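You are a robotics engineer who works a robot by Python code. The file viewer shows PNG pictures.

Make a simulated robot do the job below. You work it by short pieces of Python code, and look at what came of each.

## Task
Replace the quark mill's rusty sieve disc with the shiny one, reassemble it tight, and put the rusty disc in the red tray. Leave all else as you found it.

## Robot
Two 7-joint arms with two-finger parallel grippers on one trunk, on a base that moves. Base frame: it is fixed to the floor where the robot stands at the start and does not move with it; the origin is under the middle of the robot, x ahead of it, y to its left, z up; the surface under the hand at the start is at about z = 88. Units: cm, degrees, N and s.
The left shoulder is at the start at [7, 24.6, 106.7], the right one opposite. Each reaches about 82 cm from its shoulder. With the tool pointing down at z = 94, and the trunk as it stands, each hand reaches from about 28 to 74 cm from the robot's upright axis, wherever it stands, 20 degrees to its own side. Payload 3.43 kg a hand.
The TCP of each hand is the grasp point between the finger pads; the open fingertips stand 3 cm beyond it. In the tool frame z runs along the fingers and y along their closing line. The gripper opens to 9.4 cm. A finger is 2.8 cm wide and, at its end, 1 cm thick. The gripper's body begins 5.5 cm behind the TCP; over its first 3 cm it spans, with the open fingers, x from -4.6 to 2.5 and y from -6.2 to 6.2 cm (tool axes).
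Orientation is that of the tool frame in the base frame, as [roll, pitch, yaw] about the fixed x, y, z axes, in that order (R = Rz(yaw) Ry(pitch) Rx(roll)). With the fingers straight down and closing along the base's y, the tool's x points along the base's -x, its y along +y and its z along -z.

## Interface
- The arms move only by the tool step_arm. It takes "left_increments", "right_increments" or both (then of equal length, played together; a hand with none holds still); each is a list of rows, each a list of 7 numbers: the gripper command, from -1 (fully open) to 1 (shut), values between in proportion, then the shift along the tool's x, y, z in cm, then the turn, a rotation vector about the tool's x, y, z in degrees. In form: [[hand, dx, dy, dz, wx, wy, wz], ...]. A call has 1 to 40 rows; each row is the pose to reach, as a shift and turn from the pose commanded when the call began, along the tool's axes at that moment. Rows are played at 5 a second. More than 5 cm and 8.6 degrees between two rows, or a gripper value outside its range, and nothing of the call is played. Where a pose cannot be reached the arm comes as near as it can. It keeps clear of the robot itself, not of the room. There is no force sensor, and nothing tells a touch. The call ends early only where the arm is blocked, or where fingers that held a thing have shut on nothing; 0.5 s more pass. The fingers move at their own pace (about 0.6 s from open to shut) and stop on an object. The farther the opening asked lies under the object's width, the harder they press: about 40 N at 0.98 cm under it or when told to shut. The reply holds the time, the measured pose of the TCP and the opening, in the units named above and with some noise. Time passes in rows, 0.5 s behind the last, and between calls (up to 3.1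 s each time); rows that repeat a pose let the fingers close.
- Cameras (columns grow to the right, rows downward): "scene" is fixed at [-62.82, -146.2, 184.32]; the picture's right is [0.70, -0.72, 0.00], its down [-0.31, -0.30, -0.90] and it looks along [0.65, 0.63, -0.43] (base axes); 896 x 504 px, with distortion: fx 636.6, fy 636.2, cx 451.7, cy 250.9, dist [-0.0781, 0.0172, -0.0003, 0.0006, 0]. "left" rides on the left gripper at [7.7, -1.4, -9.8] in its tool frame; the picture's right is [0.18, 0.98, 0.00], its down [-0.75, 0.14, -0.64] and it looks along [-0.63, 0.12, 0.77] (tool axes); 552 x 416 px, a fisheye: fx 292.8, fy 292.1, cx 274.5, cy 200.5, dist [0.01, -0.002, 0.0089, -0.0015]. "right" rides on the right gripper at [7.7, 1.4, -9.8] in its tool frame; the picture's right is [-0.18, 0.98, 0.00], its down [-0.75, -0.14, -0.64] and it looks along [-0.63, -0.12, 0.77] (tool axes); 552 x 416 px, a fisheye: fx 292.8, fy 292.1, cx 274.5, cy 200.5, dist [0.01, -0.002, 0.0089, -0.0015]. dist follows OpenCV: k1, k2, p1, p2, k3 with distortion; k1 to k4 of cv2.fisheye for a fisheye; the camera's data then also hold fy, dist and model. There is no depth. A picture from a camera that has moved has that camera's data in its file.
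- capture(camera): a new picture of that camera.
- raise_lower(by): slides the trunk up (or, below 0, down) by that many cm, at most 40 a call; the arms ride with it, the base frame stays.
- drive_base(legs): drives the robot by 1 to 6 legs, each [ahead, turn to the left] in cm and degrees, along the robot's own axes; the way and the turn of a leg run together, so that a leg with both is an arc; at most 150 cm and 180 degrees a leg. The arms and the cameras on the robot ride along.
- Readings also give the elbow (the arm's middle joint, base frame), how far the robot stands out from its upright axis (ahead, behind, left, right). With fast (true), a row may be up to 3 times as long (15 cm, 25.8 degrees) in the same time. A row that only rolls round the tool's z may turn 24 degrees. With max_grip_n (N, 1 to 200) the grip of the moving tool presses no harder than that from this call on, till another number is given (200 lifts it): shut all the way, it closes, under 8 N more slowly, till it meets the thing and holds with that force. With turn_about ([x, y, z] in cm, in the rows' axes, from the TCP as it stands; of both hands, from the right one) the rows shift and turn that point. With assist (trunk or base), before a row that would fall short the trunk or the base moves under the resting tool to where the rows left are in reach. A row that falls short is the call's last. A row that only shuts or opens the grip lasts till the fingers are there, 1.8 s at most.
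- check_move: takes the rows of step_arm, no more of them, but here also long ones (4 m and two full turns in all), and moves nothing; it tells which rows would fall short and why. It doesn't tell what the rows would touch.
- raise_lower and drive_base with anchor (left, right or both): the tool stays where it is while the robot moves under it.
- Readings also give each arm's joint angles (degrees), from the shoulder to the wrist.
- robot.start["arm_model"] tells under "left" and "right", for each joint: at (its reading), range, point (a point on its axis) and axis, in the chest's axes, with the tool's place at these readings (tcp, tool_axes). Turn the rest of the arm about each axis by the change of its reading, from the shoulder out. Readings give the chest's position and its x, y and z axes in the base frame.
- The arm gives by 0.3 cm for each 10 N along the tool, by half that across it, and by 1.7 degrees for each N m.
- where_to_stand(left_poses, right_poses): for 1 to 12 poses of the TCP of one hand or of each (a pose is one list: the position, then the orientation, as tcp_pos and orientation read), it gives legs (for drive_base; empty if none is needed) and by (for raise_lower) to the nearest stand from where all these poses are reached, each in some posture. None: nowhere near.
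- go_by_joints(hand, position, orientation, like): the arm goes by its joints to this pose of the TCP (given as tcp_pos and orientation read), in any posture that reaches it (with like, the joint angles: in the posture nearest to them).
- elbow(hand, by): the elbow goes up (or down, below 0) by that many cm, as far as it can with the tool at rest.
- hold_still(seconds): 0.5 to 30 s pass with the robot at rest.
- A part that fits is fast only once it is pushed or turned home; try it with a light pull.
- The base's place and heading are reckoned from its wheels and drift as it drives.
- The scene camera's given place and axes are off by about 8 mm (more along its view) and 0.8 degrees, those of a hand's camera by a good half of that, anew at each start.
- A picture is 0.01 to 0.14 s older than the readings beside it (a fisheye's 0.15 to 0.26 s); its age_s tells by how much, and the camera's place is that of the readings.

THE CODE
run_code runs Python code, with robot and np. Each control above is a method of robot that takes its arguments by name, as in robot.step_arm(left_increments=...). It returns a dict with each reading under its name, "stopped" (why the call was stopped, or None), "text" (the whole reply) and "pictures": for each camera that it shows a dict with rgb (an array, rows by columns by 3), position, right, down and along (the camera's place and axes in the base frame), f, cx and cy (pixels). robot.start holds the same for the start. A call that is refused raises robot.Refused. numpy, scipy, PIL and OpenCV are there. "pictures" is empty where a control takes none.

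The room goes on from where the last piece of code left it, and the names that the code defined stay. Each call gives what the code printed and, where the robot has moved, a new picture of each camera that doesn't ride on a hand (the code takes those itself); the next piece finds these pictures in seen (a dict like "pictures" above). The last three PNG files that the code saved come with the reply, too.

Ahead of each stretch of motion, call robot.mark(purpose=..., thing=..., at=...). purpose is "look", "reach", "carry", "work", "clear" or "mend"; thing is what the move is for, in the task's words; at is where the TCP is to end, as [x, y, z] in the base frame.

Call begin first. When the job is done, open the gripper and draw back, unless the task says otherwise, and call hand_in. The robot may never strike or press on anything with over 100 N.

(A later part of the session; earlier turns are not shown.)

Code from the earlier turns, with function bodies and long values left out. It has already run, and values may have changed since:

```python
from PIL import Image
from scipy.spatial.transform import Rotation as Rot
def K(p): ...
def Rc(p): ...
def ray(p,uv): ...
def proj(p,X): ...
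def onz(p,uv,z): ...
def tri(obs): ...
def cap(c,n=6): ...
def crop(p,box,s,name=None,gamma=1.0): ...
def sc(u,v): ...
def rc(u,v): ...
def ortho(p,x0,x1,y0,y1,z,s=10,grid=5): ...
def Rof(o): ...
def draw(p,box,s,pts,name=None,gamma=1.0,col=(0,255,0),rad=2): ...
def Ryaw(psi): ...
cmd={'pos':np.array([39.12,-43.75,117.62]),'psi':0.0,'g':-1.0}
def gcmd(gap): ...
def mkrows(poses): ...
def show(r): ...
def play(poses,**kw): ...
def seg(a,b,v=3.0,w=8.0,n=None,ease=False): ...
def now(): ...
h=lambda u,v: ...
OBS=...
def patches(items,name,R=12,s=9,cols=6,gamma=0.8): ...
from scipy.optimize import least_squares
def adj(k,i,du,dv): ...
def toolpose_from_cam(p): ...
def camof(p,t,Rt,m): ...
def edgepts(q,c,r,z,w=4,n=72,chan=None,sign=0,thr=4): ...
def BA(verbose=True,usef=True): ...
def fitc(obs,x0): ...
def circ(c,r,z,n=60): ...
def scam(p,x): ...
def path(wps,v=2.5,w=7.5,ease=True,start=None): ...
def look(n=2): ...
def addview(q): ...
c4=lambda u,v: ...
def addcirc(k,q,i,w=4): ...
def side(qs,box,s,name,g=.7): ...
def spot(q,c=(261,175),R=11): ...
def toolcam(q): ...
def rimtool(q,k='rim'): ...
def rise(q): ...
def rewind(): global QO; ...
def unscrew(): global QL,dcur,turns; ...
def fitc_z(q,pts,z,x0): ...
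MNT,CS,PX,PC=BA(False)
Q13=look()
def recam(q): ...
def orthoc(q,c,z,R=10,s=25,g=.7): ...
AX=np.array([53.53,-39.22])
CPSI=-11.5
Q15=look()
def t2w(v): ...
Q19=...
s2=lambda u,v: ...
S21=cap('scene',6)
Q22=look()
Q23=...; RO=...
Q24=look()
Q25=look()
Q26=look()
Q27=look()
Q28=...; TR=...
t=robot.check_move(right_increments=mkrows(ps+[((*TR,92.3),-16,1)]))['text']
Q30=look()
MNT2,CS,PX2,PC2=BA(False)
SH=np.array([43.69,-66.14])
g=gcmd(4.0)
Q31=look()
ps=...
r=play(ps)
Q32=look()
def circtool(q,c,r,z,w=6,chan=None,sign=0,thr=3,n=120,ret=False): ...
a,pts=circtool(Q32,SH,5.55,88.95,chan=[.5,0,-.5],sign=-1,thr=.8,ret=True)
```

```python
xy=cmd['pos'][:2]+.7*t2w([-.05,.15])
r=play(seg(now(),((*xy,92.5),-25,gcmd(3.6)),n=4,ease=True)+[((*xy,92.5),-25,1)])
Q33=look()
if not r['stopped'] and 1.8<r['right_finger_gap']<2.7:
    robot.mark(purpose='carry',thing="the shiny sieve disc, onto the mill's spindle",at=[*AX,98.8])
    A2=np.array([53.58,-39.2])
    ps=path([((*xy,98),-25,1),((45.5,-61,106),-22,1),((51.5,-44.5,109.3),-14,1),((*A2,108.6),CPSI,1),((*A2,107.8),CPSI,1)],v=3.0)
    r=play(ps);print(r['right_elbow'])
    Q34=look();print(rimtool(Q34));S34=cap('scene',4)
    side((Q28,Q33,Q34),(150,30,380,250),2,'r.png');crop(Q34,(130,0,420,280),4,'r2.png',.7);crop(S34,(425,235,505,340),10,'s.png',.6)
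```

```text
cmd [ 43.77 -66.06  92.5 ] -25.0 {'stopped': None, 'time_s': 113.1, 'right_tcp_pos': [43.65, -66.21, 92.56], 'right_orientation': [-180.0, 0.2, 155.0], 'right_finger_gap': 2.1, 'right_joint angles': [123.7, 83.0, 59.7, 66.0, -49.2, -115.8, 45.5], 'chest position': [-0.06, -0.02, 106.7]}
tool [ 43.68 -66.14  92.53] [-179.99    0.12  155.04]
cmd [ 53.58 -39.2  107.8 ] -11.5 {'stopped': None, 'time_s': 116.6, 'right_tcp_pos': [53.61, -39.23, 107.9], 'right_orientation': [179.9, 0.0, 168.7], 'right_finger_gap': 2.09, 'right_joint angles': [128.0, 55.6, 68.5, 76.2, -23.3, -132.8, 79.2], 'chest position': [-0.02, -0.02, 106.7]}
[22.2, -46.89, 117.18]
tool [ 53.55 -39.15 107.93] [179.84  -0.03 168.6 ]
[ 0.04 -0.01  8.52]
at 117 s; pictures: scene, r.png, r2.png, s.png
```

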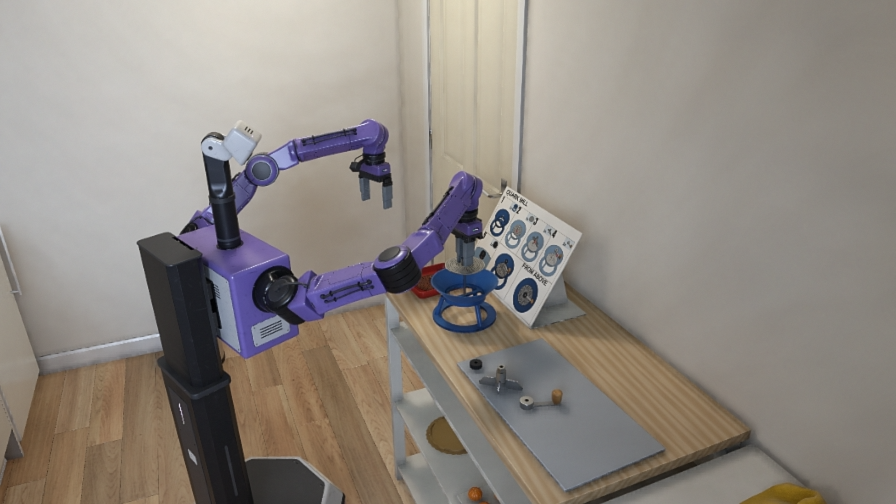

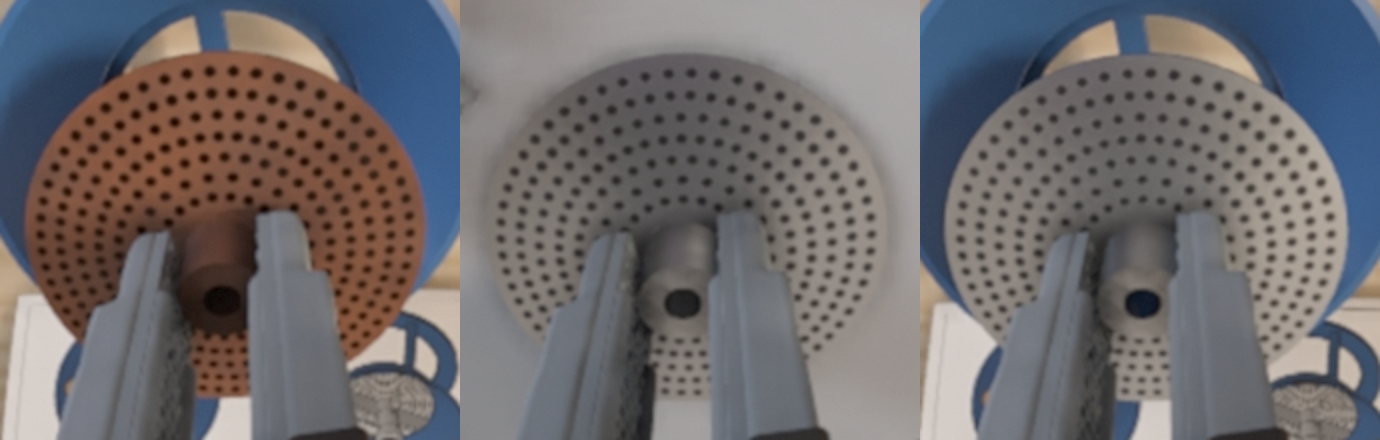

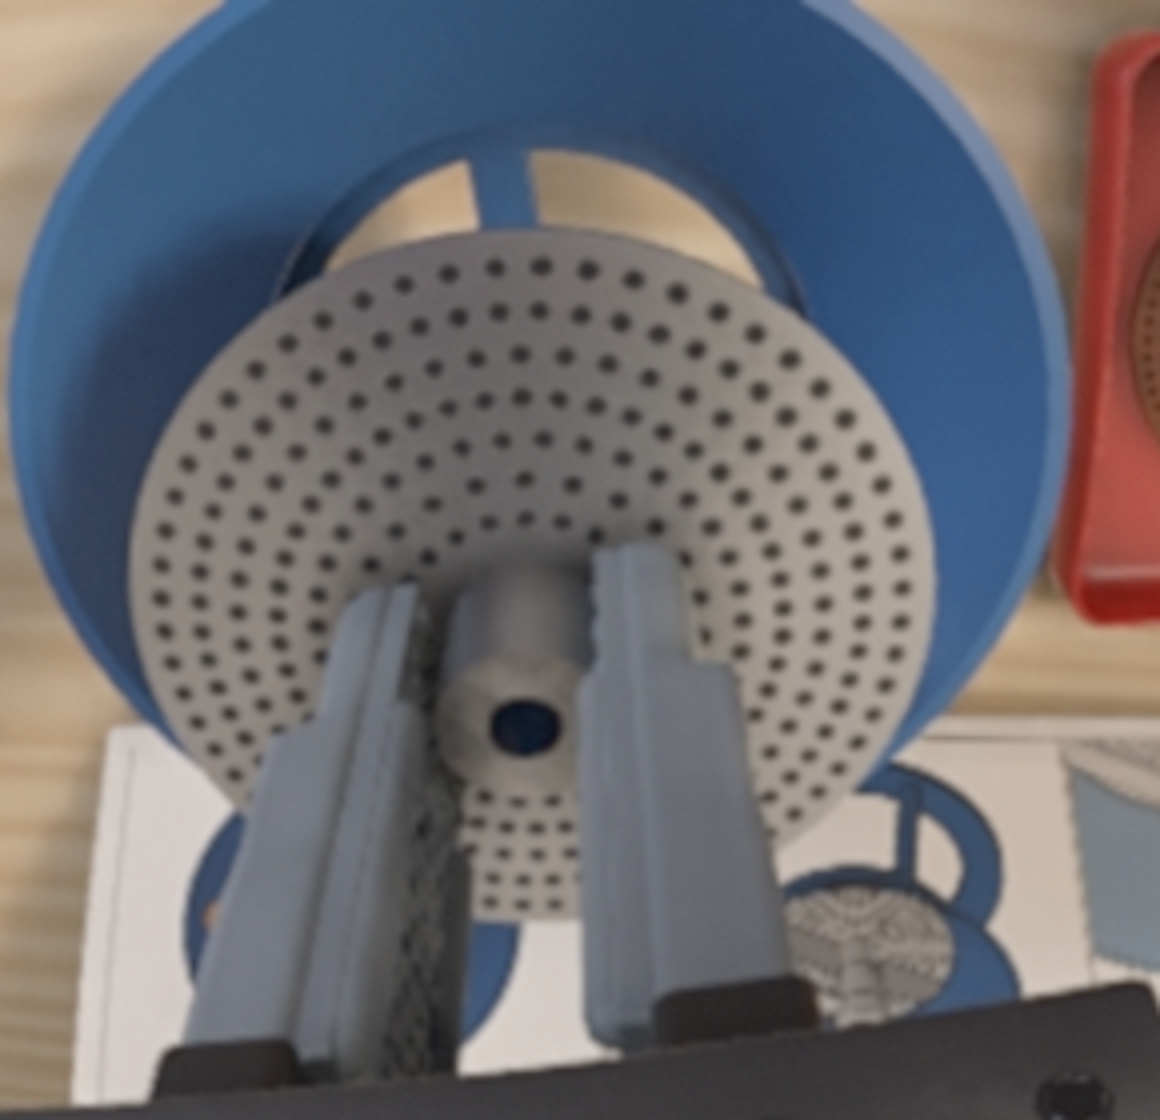

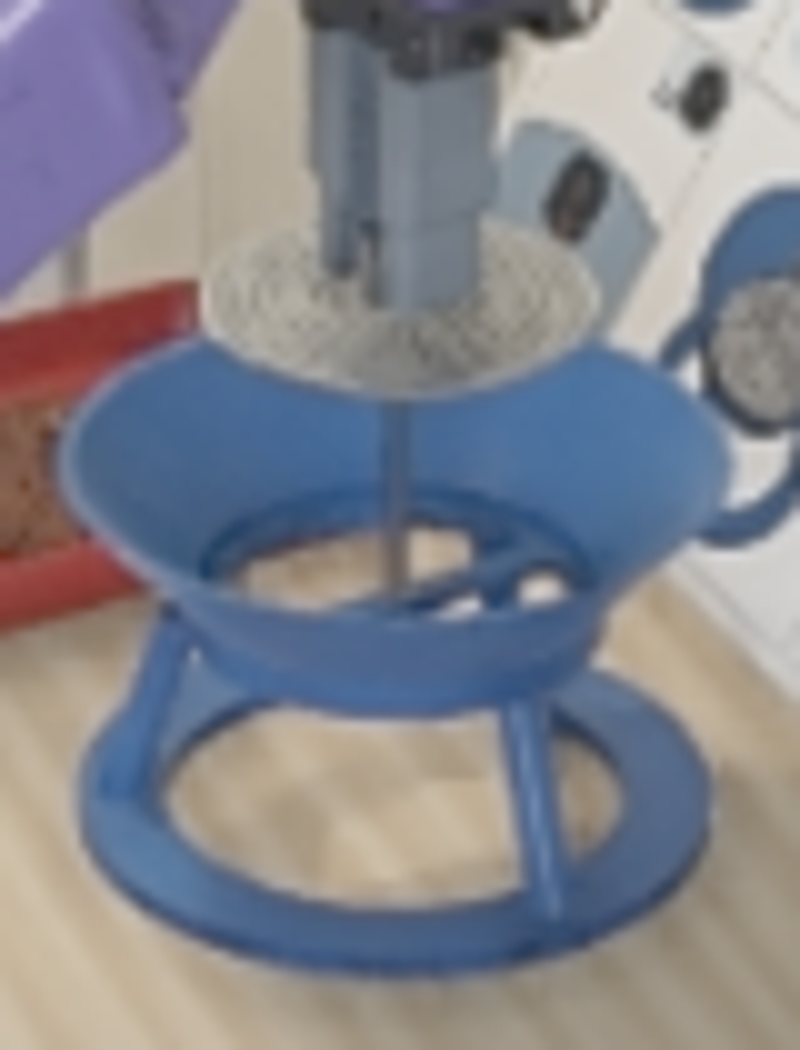

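```python
def heldfit(q,r,z,w=4,chan=[.5,0,-.5],sign=-1,thr=2):
    tc=toolcam(q);pts=edgepts(tc,[0,0],r,z,w=w,n=120,chan=chan,sign=sign,thr=thr)
    f=lambda x,p:np.hypot(*(onz(tc,p,x[2])[:,:2]-x[:2]).T)-r
    x=least_squares(f,[0,0,z],args=(pts,),loss='cauchy',f_scale=.05).x
    pts=pts[np.abs(f(x,pts))<.08];return least_squares(f,x,args=(pts,),loss='cauchy',f_scale=.03).x,len(pts)
ref,_=heldfit(Q28,5.55,3.6);hd,n=heldfit(Q34,5.55,3.6);print(ref,hd,n)
a=rimtool(Q34);e=a[:2]-hd[:2];print('err',e)
assert np.hypot(*e)<.2
xy=cmd['pos'][:2]+t2w(e)
r=play([((*xy,z),CPSI,1) for z in(107.6,107.3,107.0,106.7,106.4)])
Q35=look();print(rimtool(Q35),heldfit(Q35,5.55,3.6))
crop(Q35,(130,0,420,280),3,'r2.png',.7)
```

```text
[ 0.01 -0.    3.65] [-0.02  0.01  3.47] 67
err [ 0.06 -0.02]
cmd [ 53.52 -39.21 106.4 ] -11.5 {'stopped': None, 'time_s': 118.0, 'right_tcp_pos': [53.47, -39.22, 106.42], 'right_orientation': [179.9, -0.1, 168.7], 'right_finger_gap': 2.09, 'right_joint angles': [127.0, 57.1, 68.4, 78.5, -25.5, -130.4, 78.3], 'chest position': [-0.03, -0.04, 106.7]}
tool [ 53.47 -39.19 106.44] [179.87  -0.04 168.62]
[-0.11  0.02  7.13] (array([-0.01,  0.02,  3.48]), 80)
at 118 s; pictures: scene, r2.png
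```

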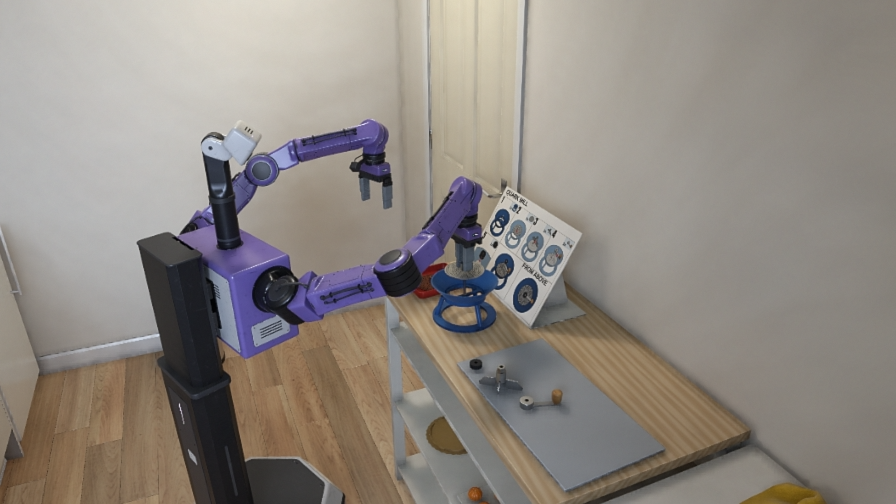

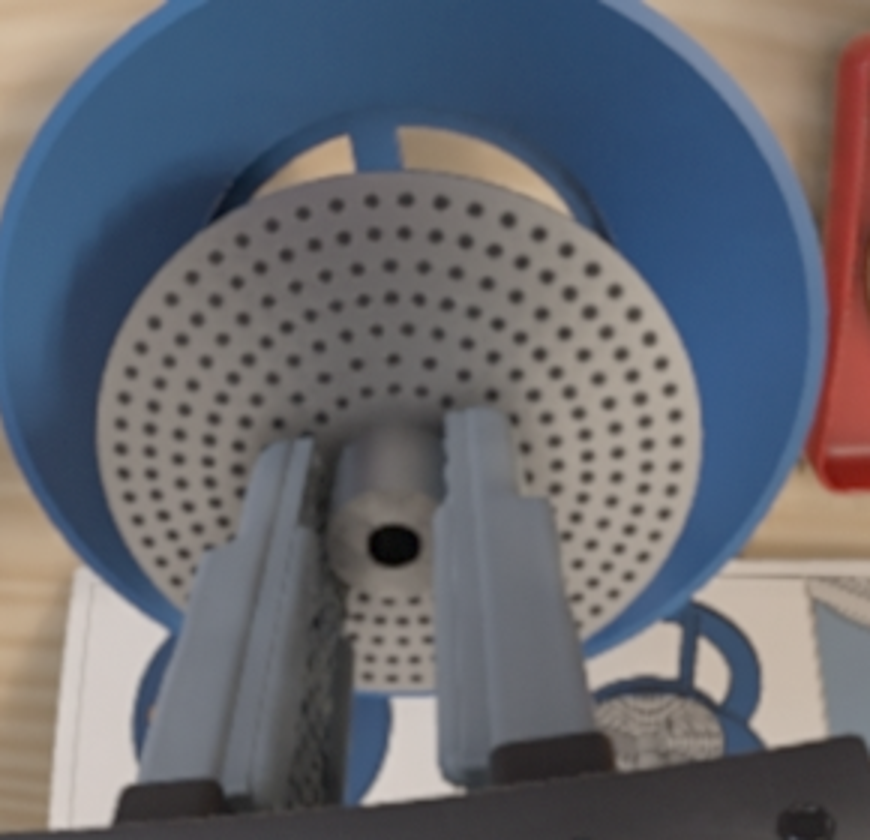

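```python
ps=path([((53.59,-39.21,104.5),CPSI,1),((53.62,-39.21,100),CPSI,1),((53.62,-39.21,99.2),CPSI,1),((53.62,-39.21,98.55),CPSI,1)],v=1.0)
r=play(ps)
Q36=look();print(heldfit(Q36,5.55,3.6));S36=cap('scene',4)
side((Q27,Q36),(130,0,420,280),2.3,'r.png');crop(S36,(425,235,505,340),10,'s.png',.6)
```

```text
cmd [ 53.62 -39.21  98.55] -11.5 {'stopped': None, 'time_s': 120.5, 'right_tcp_pos': [53.52, -39.17, 98.64], 'right_orientation': [180.0, 0.0, 168.8], 'right_finger_gap': 2.09, 'right_joint angles': [119.2, 61.7, 68.8, 85.3, -37.2, -118.0, 72.9], 'chest position': [-0.06, -0.01, 106.65]}
tool [ 53.47 -39.12  98.69] [179.97  -0.02 168.7 ]
(array([0.04, 0.02, 3.36]), 87)
at 121 s; pictures: scene, r.png, s.png
```

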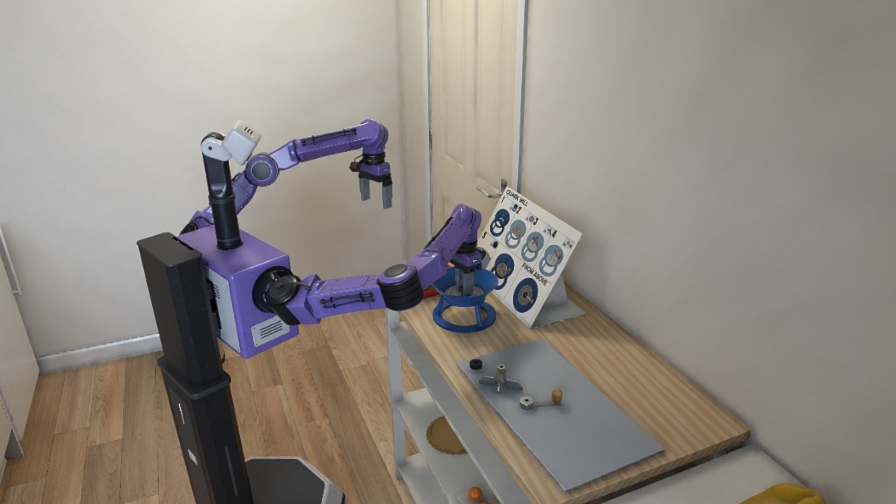

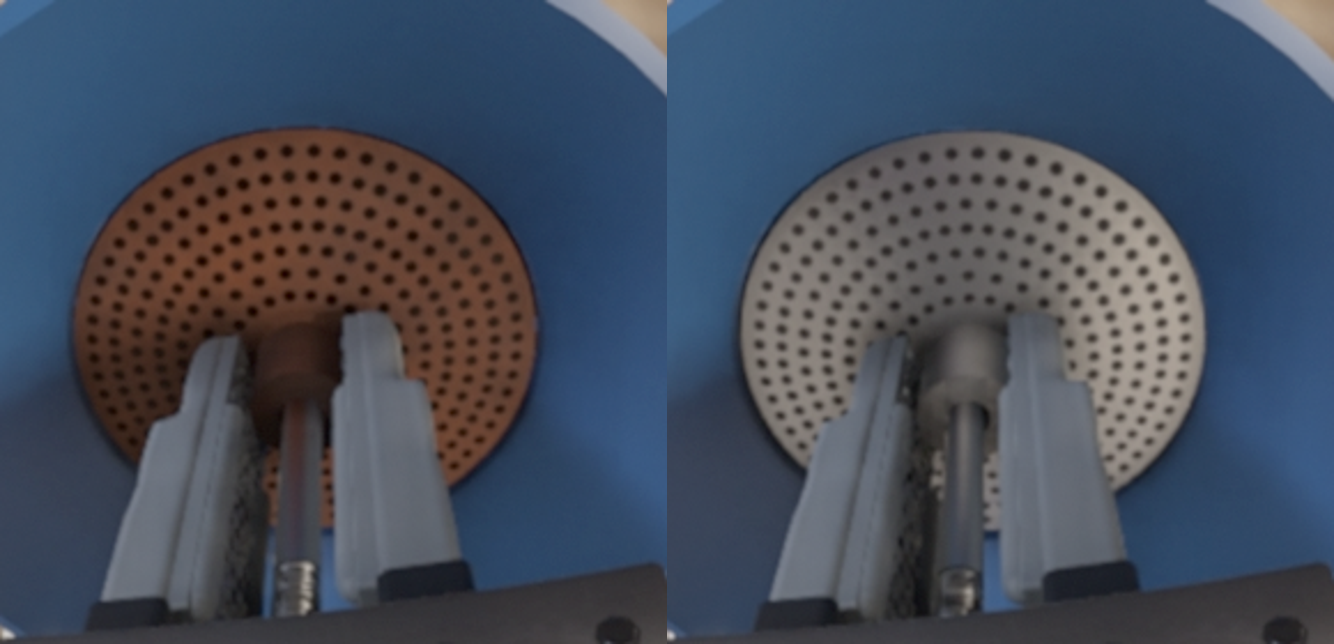

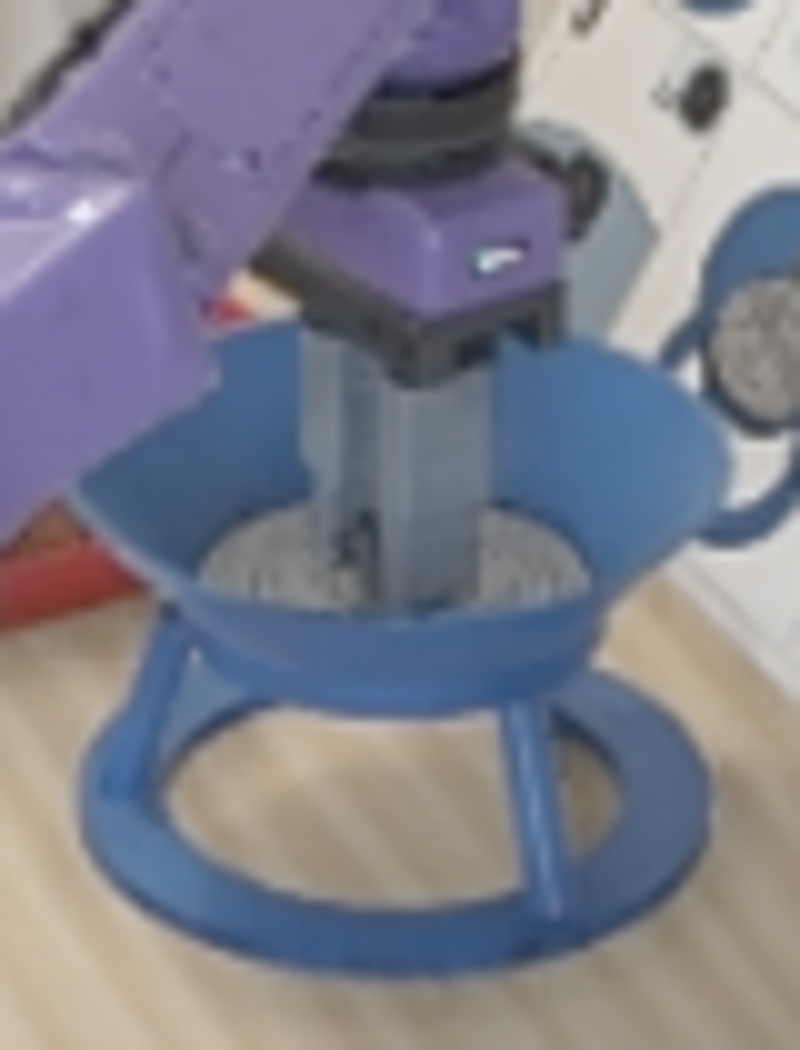

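```python
xy=cmd['pos'][:2].copy();g=gcmd(4.0)
robot.mark(purpose='clear',thing="the shiny sieve disc",at=[*xy,107.5])
r=play([((*xy,98.55),CPSI,g),((*xy,99.6),CPSI,g),((*xy,102),CPSI,g),((*xy,105),CPSI,g),((*xy,107.3),CPSI,g)])
Q37=look();print(rimtool(Q37),circtool(Q37,AX,5.57,95.25,chan=[-.5,0,.5],sign=1),circtool(Q26,AX,5.57,95.25,chan=[-.5,0,.5],sign=1),rimtool(Q26))
robot.mark(purpose='reach',thing="the mill's rotor",at=[*RO,94.65])
ps=path([((51,-43,108.8),-16,g),((37,-65,104),-52,g),((*RO,100.5),-60,g),((*RO,98.3),-60,g)],v=3.2)
r=play(ps)
Q38=look()
side((Q37,Q38),(130,0,420,280),2.3,'r.png')
# rotor model points in the tool frame as it was gripped on the mill
tc=toolcam(Q22)
print('hex hole',[onz(tc,[s2(965,454)],z) for z in(-.2,0,.2)])
side((Q23,Q24,Q38),(220,30,320,230),4,'n.png',.8)
```

```text
cmd [ 53.62 -39.21 107.3 ] -11.5 {'stopped': None, 'time_s': 122.3, 'right_tcp_pos': [53.47, -39.36, 107.33], 'right_orientation': [180.0, 0.0, 168.8], 'right_finger_gap': 4.0, 'right_joint angles': [127.6, 56.3, 68.6, 77.0, -24.1, -132.1, 78.9], 'chest position': [-0.05, -0.02, 106.61]}
tool [ 53.5  -39.29 107.29] [179.91  -0.01 168.67]
[-0.07  0.08  7.71] [-0.02  0.11 11.71] [-0.18  0.06  6.89] [-0.18  0.07  2.71]
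cmd [ 34.3 -69.   98.3] -60.0 {'stopped': None, 'time_s': 125.6, 'right_tcp_pos': [34.25, -69.26, 98.45], 'right_orientation': [180.0, -0.1, 119.9], 'right_finger_gap': 4.0, 'right_joint angles': [145.4, 97.9, 61.7, 74.6, -41.9, -150.8, 97.9], 'chest position': [-0.05, -0.06, 106.68]}
tool [ 34.26 -69.14  98.42] [-180.     -0.14  119.93]
hex hole [array([[ 0.35,  0.05, -0.2 ]]), array([[0.19, 0.01, 0.  ]]), array([[ 0.03, -0.03,  0.2 ]])]
at 126 s; pictures: scene, r.png, n.png
```

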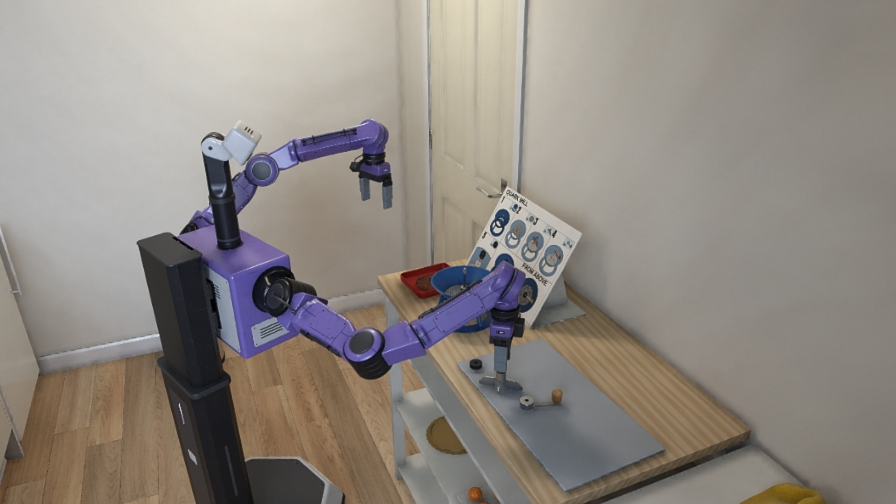

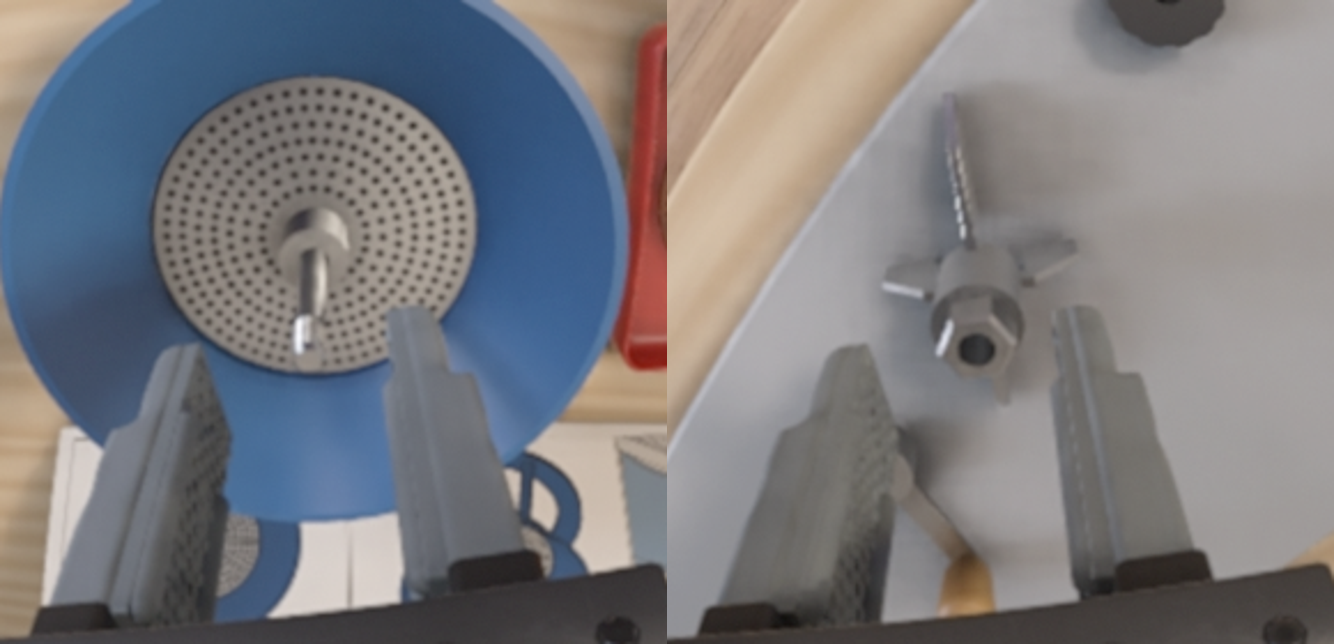

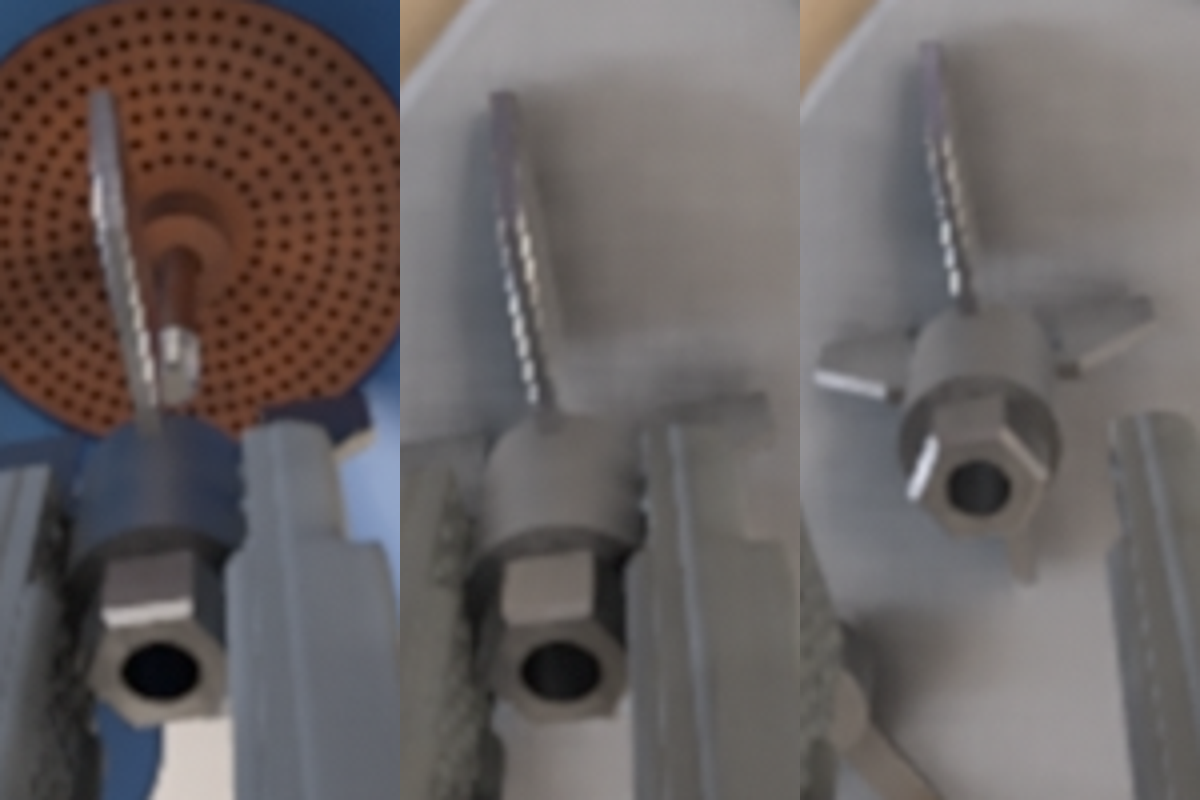

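```python
from scipy import ndimage as ndi
def holes(q):
    g=np.log(q['rgbf'][:,:,0]+8);L=ndi.gaussian_laplace(g,1.4)
    mx=(L==ndi.maximum_filter(L,5))&(L>.035);out=[]
    for v,u in zip(*np.nonzero(mx)):
        if 1<u<550 and 1<v<414:
            du=.5*(L[v,u-1]-L[v,u+1])/(L[v,u-1]-2*L[v,u]+L[v,u+1]);dv=.5*(L[v-1,u]-L[v+1,u])/(L[v-1,u]-2*L[v,u]+L[v+1,u]);out.append((u+du,v+dv))
    return np.array(out)
def ringfit(q,x0,R=None):
    tc=toolcam(q);H=holes(q);rr=np.hypot(*(onz(tc,H,x0[2])[:,:2]-x0[:2]).T)
    sel=(rr>4.85)&(rr<5.3)
    if R is None: return np.median(rr[sel])
    f=lambda x:np.hypot(*(onz(tc,H[sel],x[2])[:,:2]-x[:2]).T)-R
    return least_squares(f,x0,loss='cauchy',f_scale=.02).x,sel.sum()
RR=ringfit(Q15,rimtool(Q15,'rusty'));print(RR)
for q in(Q15,Q23,Q26,Q37):
    a=rimtool(q);b=ringfit(q,a+[0,0,4.13],RR);print(a,b,b[0][2]-a[2])
for q in(Q27,Q28,Q34,Q36):print(ringfit(q,np.array([0,0,3.55]),RR))
tc=toolcam(Q38)
print('rotor',onz(tc,[(220+178/4-.5,30+488/4-.5)],98.42-94.7+.2),onz(Q38,[(220+178/4-.5,30+488/4-.5)],94.5),onz(Q25,[s2(305,335)],94.5))
```

```text
5.078431705959655
[-0.13  0.26  7.99] (array([-0.12,  0.24, 12.13]), np.int64(51)) 4.132902395655612
[-0.03 -0.04 11.39] (array([-0.03, -0.06, 15.5 ]), np.int64(55)) 4.116408913533469
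[-0.18  0.07  2.71] (array([-0.17,  0.06,  6.83]), np.int64(49)) 4.123230705970739
[-0.07  0.08  7.71] (array([-0.06,  0.12, 11.83]), np.int64(55)) 4.117671554449726
(array([ 0.03, -0.  ,  3.54]), np.int64(46))
(array([0.03, 0.  , 3.53]), np.int64(50))
(array([-0.01,  0.02,  3.44]), np.int64(50))
(array([-0.01,  0.01,  3.45]), np.int64(47))
rotor [[0.15 0.15 3.92]] [[ 34.31 -68.93  94.5 ]] [[ 34.38 -69.08  94.5 ]]
at 126 s; pictures: none, as the robot has not moved
```

```python
xy=np.array([34.33,-68.9])
r=play(seg(now(),((*xy,94.6),-60,gcmd(3.8)),n=4,ease=True)+[((*xy,94.6),-60,1)])
Q39=look()
if not r['stopped'] and 2.1<r['right_finger_gap']<2.7:
    robot.mark(purpose='carry',thing="the mill's rotor, onto the spindle",at=[*AX,101.3])
    A2=np.array([53.58,-39.2])
    ps=path([((*xy,99.5),-60,1),((38,-63.5,108),-50,1),((51,-43.5,111.8),-17,1),((*A2,111),CPSI,1)],v=3.0)
    ps+=seg(ps[-1],((*A2,107.8),CPSI,1),n=4,ease=True)
    r=play(ps);print(r['right_elbow'])
    Q40=look();print(rimtool(Q40));S40=cap('scene',4)
    side((Q23,Q39,Q40),(220,30,320,230),4,'n.png',.8);crop(S40,(425,235,505,340),10,'s.png',.6)
```

```text
cmd [ 34.33 -68.9   94.6 ] -60.0 {'stopped': None, 'time_s': 128.1, 'right_tcp_pos': [34.24, -68.98, 94.64], 'right_orientation': [180.0, -0.2, 120.1], 'right_finger_gap': 2.33, 'right_joint angles': [146.0, 101.6, 57.7, 77.2, -49.5, -142.3, 91.7], 'chest position': [-0.05, -0.04, 106.68]}
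tool [ 34.2  -68.92  94.64] [-179.97   -0.25  120.01]
cmd [ 53.58 -39.2  107.8 ] -11.5 {'stopped': None, 'time_s': 133.0, 'right_tcp_pos': [38.25, -62.99, 108.34], 'right_orientation': [179.6, -0.1, 131.0], 'right_finger_gap': 2.33, 'right_joint angles': [-6.5, 146.5, 146.7, 73.6, 6.7, -97.9, 42.0], 'chest position': [0.01, -0.01, 106.66]}
[12.12, -41.94, 129.49]
tool [ 38.25 -63.01 108.34] [179.58  -0.12 130.88]
[ 0.43 -3.35 -9.93]
at 133 s; pictures: scene, n.png, s.png
```

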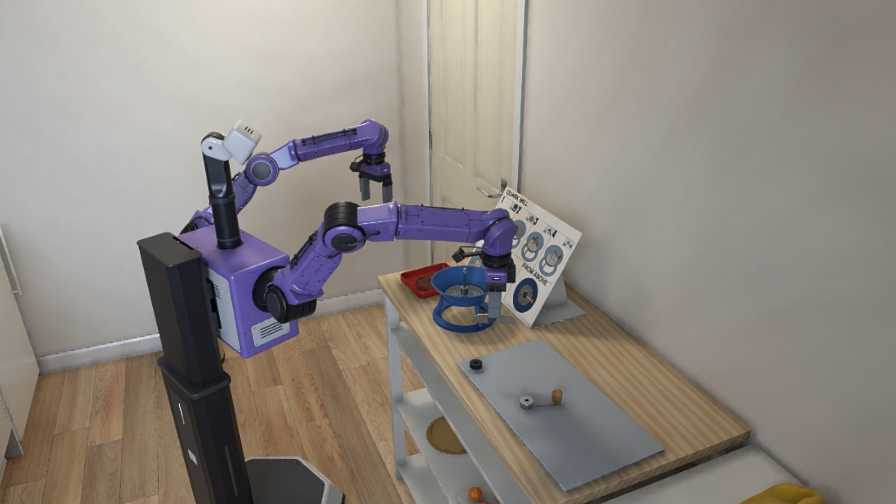

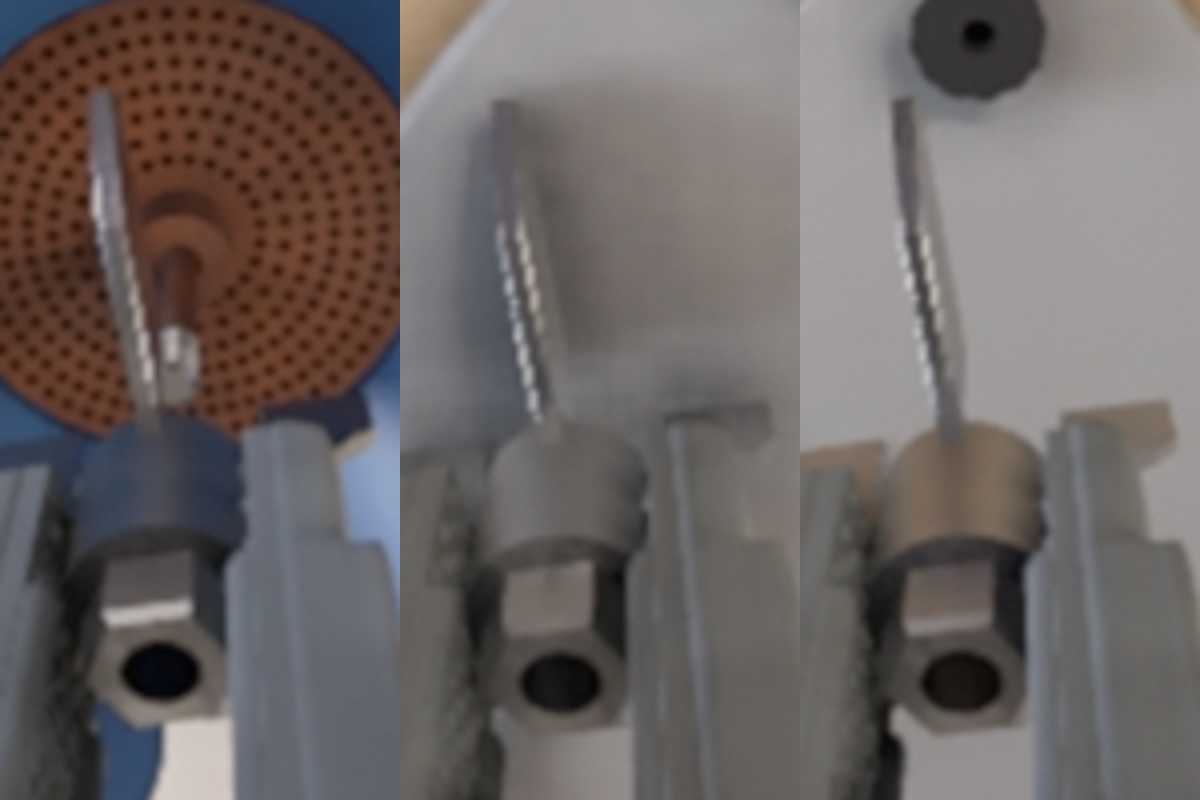

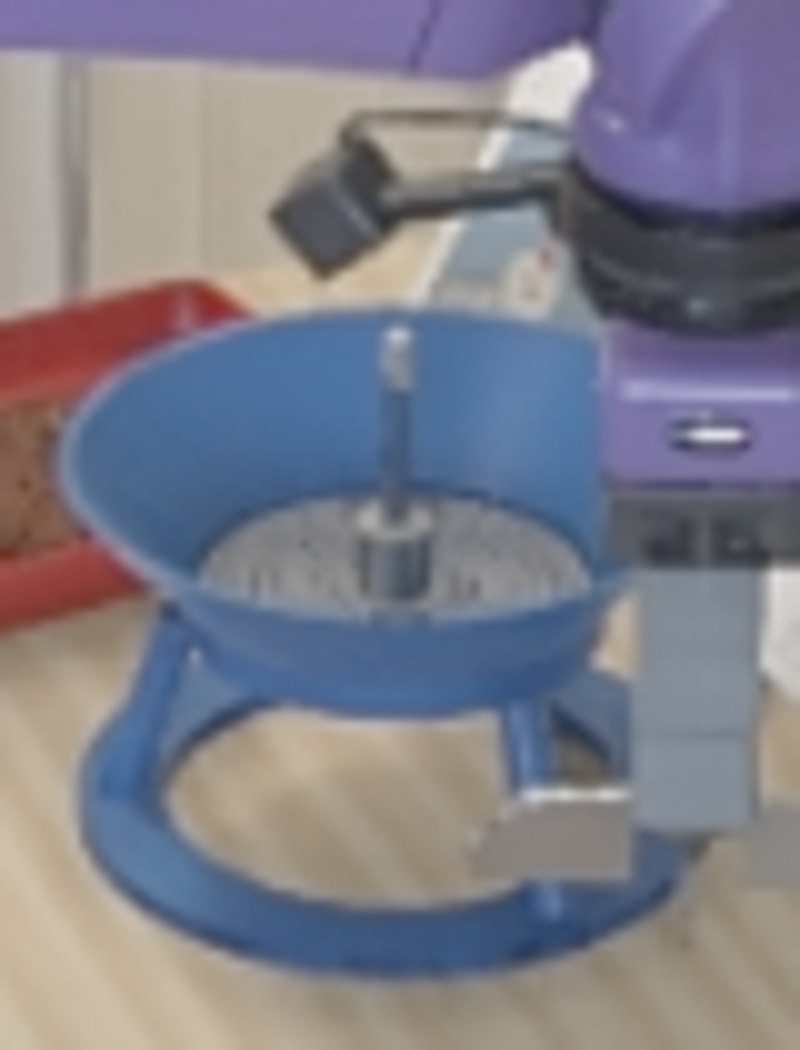

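```python
print(r['text'])
for i,p in enumerate(ps):print(i+1,p)
cmd['pos']=np.array([38.25,-63.0,108.34]);cmd['psi']=-49.05
for tgt in[((*A2,112),CPSI,1),((46,-52,112),-30,1),((46,-52,108),-30,1)]:
    print(robot.check_move(right_increments=mkrows(path([tgt])))['text'])
```

```text
time_s: 133.0
left_tcp_pos: [53.63, -1.87, 115.69]
left_orientation: [-180.0, 0.0, -180.0]
left_finger_gap: 9.38
left_joint angles: [141.4, -14.7, 33.4, 41.4, 31.9, -122.3, 75.6]
left_elbow: [26.2, 15.59, 126.59]
right_tcp_pos: [38.25, -62.99, 108.34]
right_orientation: [179.6, -0.1, 131.0]
right_finger_gap: 2.33
right_joint angles: [-6.5, 146.5, 146.7, 73.6, 6.7, -97.9, 42.0]
right_elbow: [12.12, -41.94, 129.49]
right hand out of reach, approached as far as the arm can: row 7 (row 7: joint 2, 3 at its end (1 is at the shoulder); short by 2.6 cm and 4.0 degrees)
right joints allow a turn about the tool's z of: [130.0, -210.0]
trunk travel left (down, up): [-64.7, 19.3]
robot x, y, heading: [-0.02, -0.07, 0.1]
stands out: [59.1, 27.2, 31.2, 68.6]
chest position: [0.01, -0.01, 106.66]
chest axes: [[1.0, 0.0, -0.0003], [0.0, 1.0, 0.0002], [0.0003, -0.0002, 1.0]]
1 (array([ 34.33, -68.9 ,  96.17]), np.float64(-60.0), 1.0)
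2 (array([ 34.33, -68.9 ,  99.12]), np.float64(-60.0), 1.0)
3 (array([ 34.67, -68.4 , 101.94]), np.float64(-59.05453035166858), 1.0)
4 (array([ 35.71, -66.89, 104.75]), np.float64(-56.21570200887119), 1.0)
5 (array([ 37.05, -64.91, 107.02]), np.float64(-52.54923428834575), 1.0)
6 (array([ 38.34, -62.99, 108.23]), np.float64(-49.08367383660971), 1.0)
7 (array([ 39.71, -60.94, 109.03]), np.float64(-45.457210524164346), 1.0)
8 (array([ 41.23, -58.65, 109.74]), np.float64(-41.43736726543983), 1.0)
9 (array([ 42.86, -56.18, 110.36]), np.float64(-37.153671401096794), 1.0)
10 (array([ 44.57, -53.57, 110.88]), np.float64(-32.73565027179583), 1.0)
11 (array([ 46.31, -50.9 , 111.29]), np.float64(-28.31283121819757), 1.0)
12 (array([ 48.04, -48.2 , 111.59]), np.float64(-24.014741580962614), 1.0)
13 (array([ 49.72, -45.55, 111.76]), np.float64(-19.970908700751572), 1.0)
14 (array([ 51.31, -43.  , 111.78]), np.float64(-16.310555618539947), 1.0)
15 (array([ 52.83, -40.47, 111.33]), np.float64(-13.052973761829687), 1.0)
16 (array([ 53.58, -39.2 , 111.  ]), np.float64(-11.5), 1.0)
17 (array([ 53.58, -39.2 , 110.5 ]), np.float64(-11.5), 1.0)
18 (array([ 53.58, -39.2 , 109.4 ]), np.float64(-11.5), 1.0)
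19 (array([ 53.58, -39.2 , 108.3 ]), np.float64(-11.5), 1.0)
20 (array([ 53.58, -39.2 , 107.8 ]), np.float64(-11.5), 1.0)
right hand would fall short: row 1, 2, 3, 4, 5, 6, 7, 8, 9, 10, 11, 12, 13 (row 1: joint 2, 3 at its end (1 is at the shoulder); short by 1.1 cm and 1.0 degrees; another posture of the arm reaches the last pose; with assist the robot looks for a place from which the rows are in reach)
right hand would fall short: row 1, 2, 3, 4, 5, 6, 7 (row 1: joint 2, 3 at its end (1 is at the shoulder); short by 1.1 cm and 1.0 degrees; another posture of the arm reaches the last pose; with assist the robot looks for a place from which the rows are in reach)
right hand would fall short: row 1, 2, 3, 4, 5, 6, 7 (row 1: joint 2, 3 at its end (1 is at the shoulder); short by 1.1 cm and 1.0 degrees; another posture of the arm reaches the last pose; with assist the robot looks for a place from which the rows are in reach)
at 133 s; pictures: scene
```

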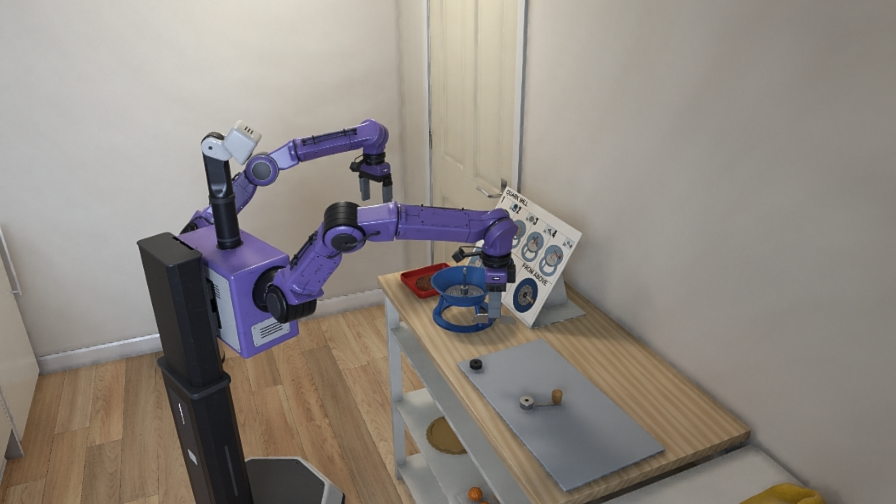

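```python
AM=robot.start['arm_model']['right'];CH=np.array([0,0,106.65])
def FK(q,full=False):
    R=np.eye(3);t=np.zeros(3);pts=[]
    for j in range(7):
        ax=np.array(AM['axis'][j]);ax/=np.linalg.norm(ax);p=np.array(AM['point'][j]);pts.append(R@p+t+CH)
        Rj=Rot.from_rotvec(ax*np.radians(q[j]-AM['at'][j])).as_matrix()
        t=t+R@(p-Rj@p);R=R@Rj
    T=R@np.array(AM['tcp'])+t+CH;RT=R@np.array(AM['tool_axes']).T
    return (T,RT,pts) if full else (T,RT)
def IK(pos,psi,q0,j3):
    def res(q):
        T,RT=FK(q);return np.r_[T-pos,np.degrees(Rot.from_matrix(RT@Ryaw(psi).T).as_rotvec()),q[2]-j3]
    s=least_squares(res,q0);return s.x,s.cost
qn=np.array(r['right_joint angles']);print(FK(qn)[0])
for pos,psi in(((38.25,-63,112),-49),((44,-55,114),-35),((49,-47,115),-25),((53.58,-39.2,114),-11.5)):
  for j3 in(-20,10,40,70):
    q,c=IK(np.array(pos),psi,[150,30,j3,70,10,-105,40],j3)
    P=[FK(qn+(q-qn)*t) for t in np.linspace(0,1,21)];T=np.array([p[0] for p in P]);tilt=max(np.degrees(np.arccos(min(1,-p[1][2,2]))) for p in P)
    dev=np.linalg.norm(T-np.linspace(T[0],T[-1],21),axis=1).max()
    print(pos,j3,np.round(q),round(c,3),'dev',round(dev,1),'zmin',T[:,2].min().round(1),'mid',T[10].round(1),'tilt',round(tilt))
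```

```text
[ 38.22 -62.94 108.3 ]
(38.25, -63, 112) -20 [ 179.   43.  -20.   68.   -2. -113.   57.] 0.0 dev 33.6 zmin 78.2 mid [ 34.  -54.8  78.2] tilt 52
(38.25, -63, 112) 10 [ 183.   66.   10.   68.  -17. -142.   87.] 0.0 dev 26.5 zmin 85.3 mid [ 28.8 -62.2  85.5] tilt 44
(38.25, -63, 112) 40 [ 167.   77.   40.   68.   10. -187.  131.] 0.0 dev 23.0 zmin 91.6 mid [ 23.8 -63.7  92.3] tilt 44
(38.25, -63, 112) 70 [ 141.   78.   70.   64.   -5. -180.  122.] 3.594 dev 21.0 zmin 94.2 mid [ 23.9 -66.6  95.6] tilt 34
(44, -55, 114) -20 [ 169.   28.  -20.   70.   13. -108.   43.] 0.0 dev 36.2 zmin 77.0 mid [ 37.2 -49.1  77. ] tilt 59
(44, -55, 114) 10 [ 172.   52.   10.   70.   -8. -127.   70.] 0.0 dev 28.1 zmin 83.9 mid [ 34.1 -57.5  83.9] tilt 49
(44, -55, 114) 40 [ 160.   65.   40.   70.  -11. -150.   93.] 0.0 dev 24.6 zmin 89.3 mid [ 30.  -62.   89.6] tilt 43
(44, -55, 114) 70 [ 139.   70.   70.   69.    6. -180.  123.] 0.364 dev 21.5 zmin 94.3 mid [ 27.6 -62.8  94.9] tilt 40
(49, -47, 115) -20 [ 161.   15.  -20.   69.   27. -107.   35.] 0.0 dev 37.7 zmin 76.0 mid [ 39.3 -44.5  76. ] tilt 65
(49, -47, 115) 10 [ 164.   38.   10.   69.    1. -119.   60.] 0.0 dev 29.7 zmin 82.5 mid [ 38.2 -53.2  82.5] tilt 54
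(49, -47, 115) 40 [ 153.   53.   40.   69.   -9. -138.   81.] 0.0 dev 26.0 zmin 87.8 mid [ 34.5 -59.   87.8] tilt 46
(49, -47, 115) 70 [ 136.   60.   70.   69.   -5. -160.  104.] 0.0 dev 23.1 zmin 92.4 mid [ 32.1 -61.1  92.7] tilt 41
(53.58, -39.2, 114) -20 [ 154.    4.  -20.   67.   38. -106.   25.] 0.0 dev 38.3 zmin 74.8 mid [ 40.5 -41.   74.8] tilt 70
(53.58, -39.2, 114) 10 [ 156.   26.   10.   67.    9. -112.   46.] 0.0 dev 30.8 zmin 80.8 mid [ 41.  -49.4  80.8] tilt 58
(53.58, -39.2, 114) 40 [ 147.   42.   40.   67.   -8. -127.   67.] 0.0 dev 27.4 zmin 85.7 mid [ 38.1 -56.1  85.7] tilt 49
(53.58, -39.2, 114) 70 [ 131.   50.   70.   67.  -12. -146.   86.] 0.0 dev 25.0 zmin 90.0 mid [ 35.7 -59.3  90.1] tilt 42
at 133 s; pictures: none, as the robot has not moved
```

```python
LIM=np.array(AM['range'])
def err(q,pos,psi):
    T,RT=FK(q);return np.r_[T-pos,np.degrees(Rot.from_matrix(RT@Ryaw(psi).T).as_rotvec())]
def jac(q,pos,psi):
    e=err(q,pos,psi);return np.stack([(err(q+np.eye(7)[j]*.01,pos,psi)-e)/.01 for j in range(7)],1),e
def selfm(q,pos,psi,sg,n=70,stp=6):
    q=q.copy();pos=np.array(pos);out=[];d=None
    for k in range(n):
        for it in range(3 if k else 12):
            J,e=jac(q,pos,psi);q-=np.linalg.pinv(J)@e
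        nv=np.linalg.svd(J)[2][-1]
        if d is None: nv*=sg*np.sign(FK(q+nv,True)[2][3][2]-FK(q,True)[2][3][2])
        else: nv*=np.sign(nv@d)
        d=nv;out.append((q.copy(),FK(q,True)[2][3]));q=q+stp*nv
    return out
q0=np.array([146.0,101.6,57.7,77.2,-49.5,-142.3,91.7])
for pos in((34.33,-68.9,96.17),(34.33,-68.9,99.12),(34.67,-68.4,101.94)):
    print(pos)
    for q,e in selfm(q0,pos,-60,1,n=60)[::4]:print('  ',np.round(q),e.round(1),'' if np.all((q>LIM[:,0])&(q<LIM[:,1])) else 'LIM')
side((S21,S40),(455,340,575,425),5.5,'s.png',.8)
```

```text
(34.33, -68.9, 96.17)
   [ 146.  100.   59.   77.  -47. -145.   94.] [  6.8 -53.6 103.7] 
   [ 127.   99.   74.   77.  -47. -139.   90.] [  6.2 -53.7 105. ] 
   [ 109.   98.   88.   77.  -47. -135.   88.] [  5.8 -53.7 106.1] 
   [  91.   99.  103.   77.  -46. -131.   85.] [  5.5 -53.7 107.3] 
   [  73.  100.  118.   77.  -45. -126.   82.] [  5.2 -53.6 108.7] 
   [  54.  102.  131.   77.  -43. -120.   78.] [  4.9 -53.4 110.5] 
   [  36.  107.  141.   77.  -40. -112.   73.] [  4.9 -52.8 113.4] 
   [  20.  115.  145.   77.  -33. -101.   65.] [  5.6 -51.6 117.4] 
   [  7. 124. 144.  77. -23. -90.  55.] [  7.6 -49.6 121.5] 
   [ -4. 133. 140.  77. -10. -82.  44.] [ 10.5 -47.2 124.7] 
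   [-14. 141. 135.  77.   5. -77.  33.] [ 14.1 -44.6 126.6] 
   [-24. 148. 128.  77.  22. -76.  22.] [ 18.  -42.1 127.1] LIM
   [-33. 153. 121.  77.  39. -77.  13.] [ 21.9 -39.8 126.5] LIM
   [-43. 158. 114.  77.  57. -82.   6.] [ 25.6 -37.9 124.6] LIM
   [-54. 162. 106.  77.  75. -90.   2.] [ 28.9 -36.4 121.8] LIM
(34.33, -68.9, 99.12)
   [ 144.   97.   63.   75.  -40. -152.   99.] [  7.4 -53.7 105. ] 
   [ 127.   97.   78.   75.  -41. -147.   96.] [  7.  -53.7 105.9] 
   [ 109.   96.   93.   75.  -42. -144.   93.] [  6.6 -53.7 106.7] 
   [  91.   97.  109.   75.  -42. -140.   91.] [  6.3 -53.7 107.6] 
   [  73.   98.  124.   75.  -41. -136.   88.] [  5.9 -53.6 108.7] 
   [  55.  101.  137.   75.  -40. -130.   84.] [  5.5 -53.4 110.4] 
   [  37.  106.  147.   75.  -38. -121.   77.] [  5.2 -52.9 113.2] 
   [  22.  114.  149.   75.  -32. -109.   69.] [  5.5 -51.7 117.3] LIM
   [  9. 124. 147.  75. -22. -97.  58.] [  7.1 -49.6 121.6] 
   [ -1. 133. 142.  75. -10. -88.  47.] [  9.7 -47.1 124.9] 
   [-11. 141. 136.  75.   5. -83.  36.] [ 13.2 -44.4 127.1] 
   [-21. 148. 129.  75.  21. -81.  26.] [ 17.  -41.8 127.9] LIM
   [-30. 154. 121.  75.  38. -82.  17.] [ 21.  -39.5 127.4] LIM
   [-40. 159. 113.  75.  56. -86.   9.] [ 24.7 -37.6 125.7] LIM
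   [-51. 162. 104.  75.  74. -93.   5.] [ 28.1 -36.3 123. ] LIM
(34.67, -68.4, 101.94)
   [ 143.   94.   67.   73.  -33. -160.  107.] [  8.2 -53.7 106.4] 
   [ 125.   94.   83.   73.  -34. -156.  104.] [  8.  -53.7 106.9] 
   [ 108.   94.   99.   73.  -35. -153.  101.] [  7.7 -53.7 107.4] 
   [  90.   94.  115.   73.  -36. -150.   99.] [  7.4 -53.7 107.9] 
   [  73.   95.  130.   73.  -36. -147.   96.] [  7.1 -53.6 108.6] 
   [  55.   98.  144.   73.  -36. -141.   92.] [  6.7 -53.5 109.8] 
   [  37.  103.  154.   73.  -36. -132.   85.] [  6.  -53.1 112.3] LIM
   [  23.  111.  156.   73.  -31. -119.   75.] [  5.7 -52.  116.4] LIM
   [  12.  121.  152.   73.  -23. -106.   65.] [  6.5 -50.  120.8] LIM
   [  3. 131. 146.  73. -12. -96.  54.] [  8.6 -47.5 124.6] 
   [ -7. 140. 139.  73.   1. -89.  42.] [ 11.7 -44.7 127.2] 
   [-16. 148. 132.  73.  17. -86.  32.] [ 15.4 -42.  128.5] LIM
   [-26. 154. 123.  73.  34. -86.  22.] [ 19.3 -39.5 128.4] LIM
   [-36. 159. 115.  73.  51. -89.  14.] [ 23.2 -37.5 127.2] LIM
   [-46. 163. 106.  73.  69. -95.   9.] [ 26.7 -36.  124.8] LIM
at 133 s; pictures: s.png
```

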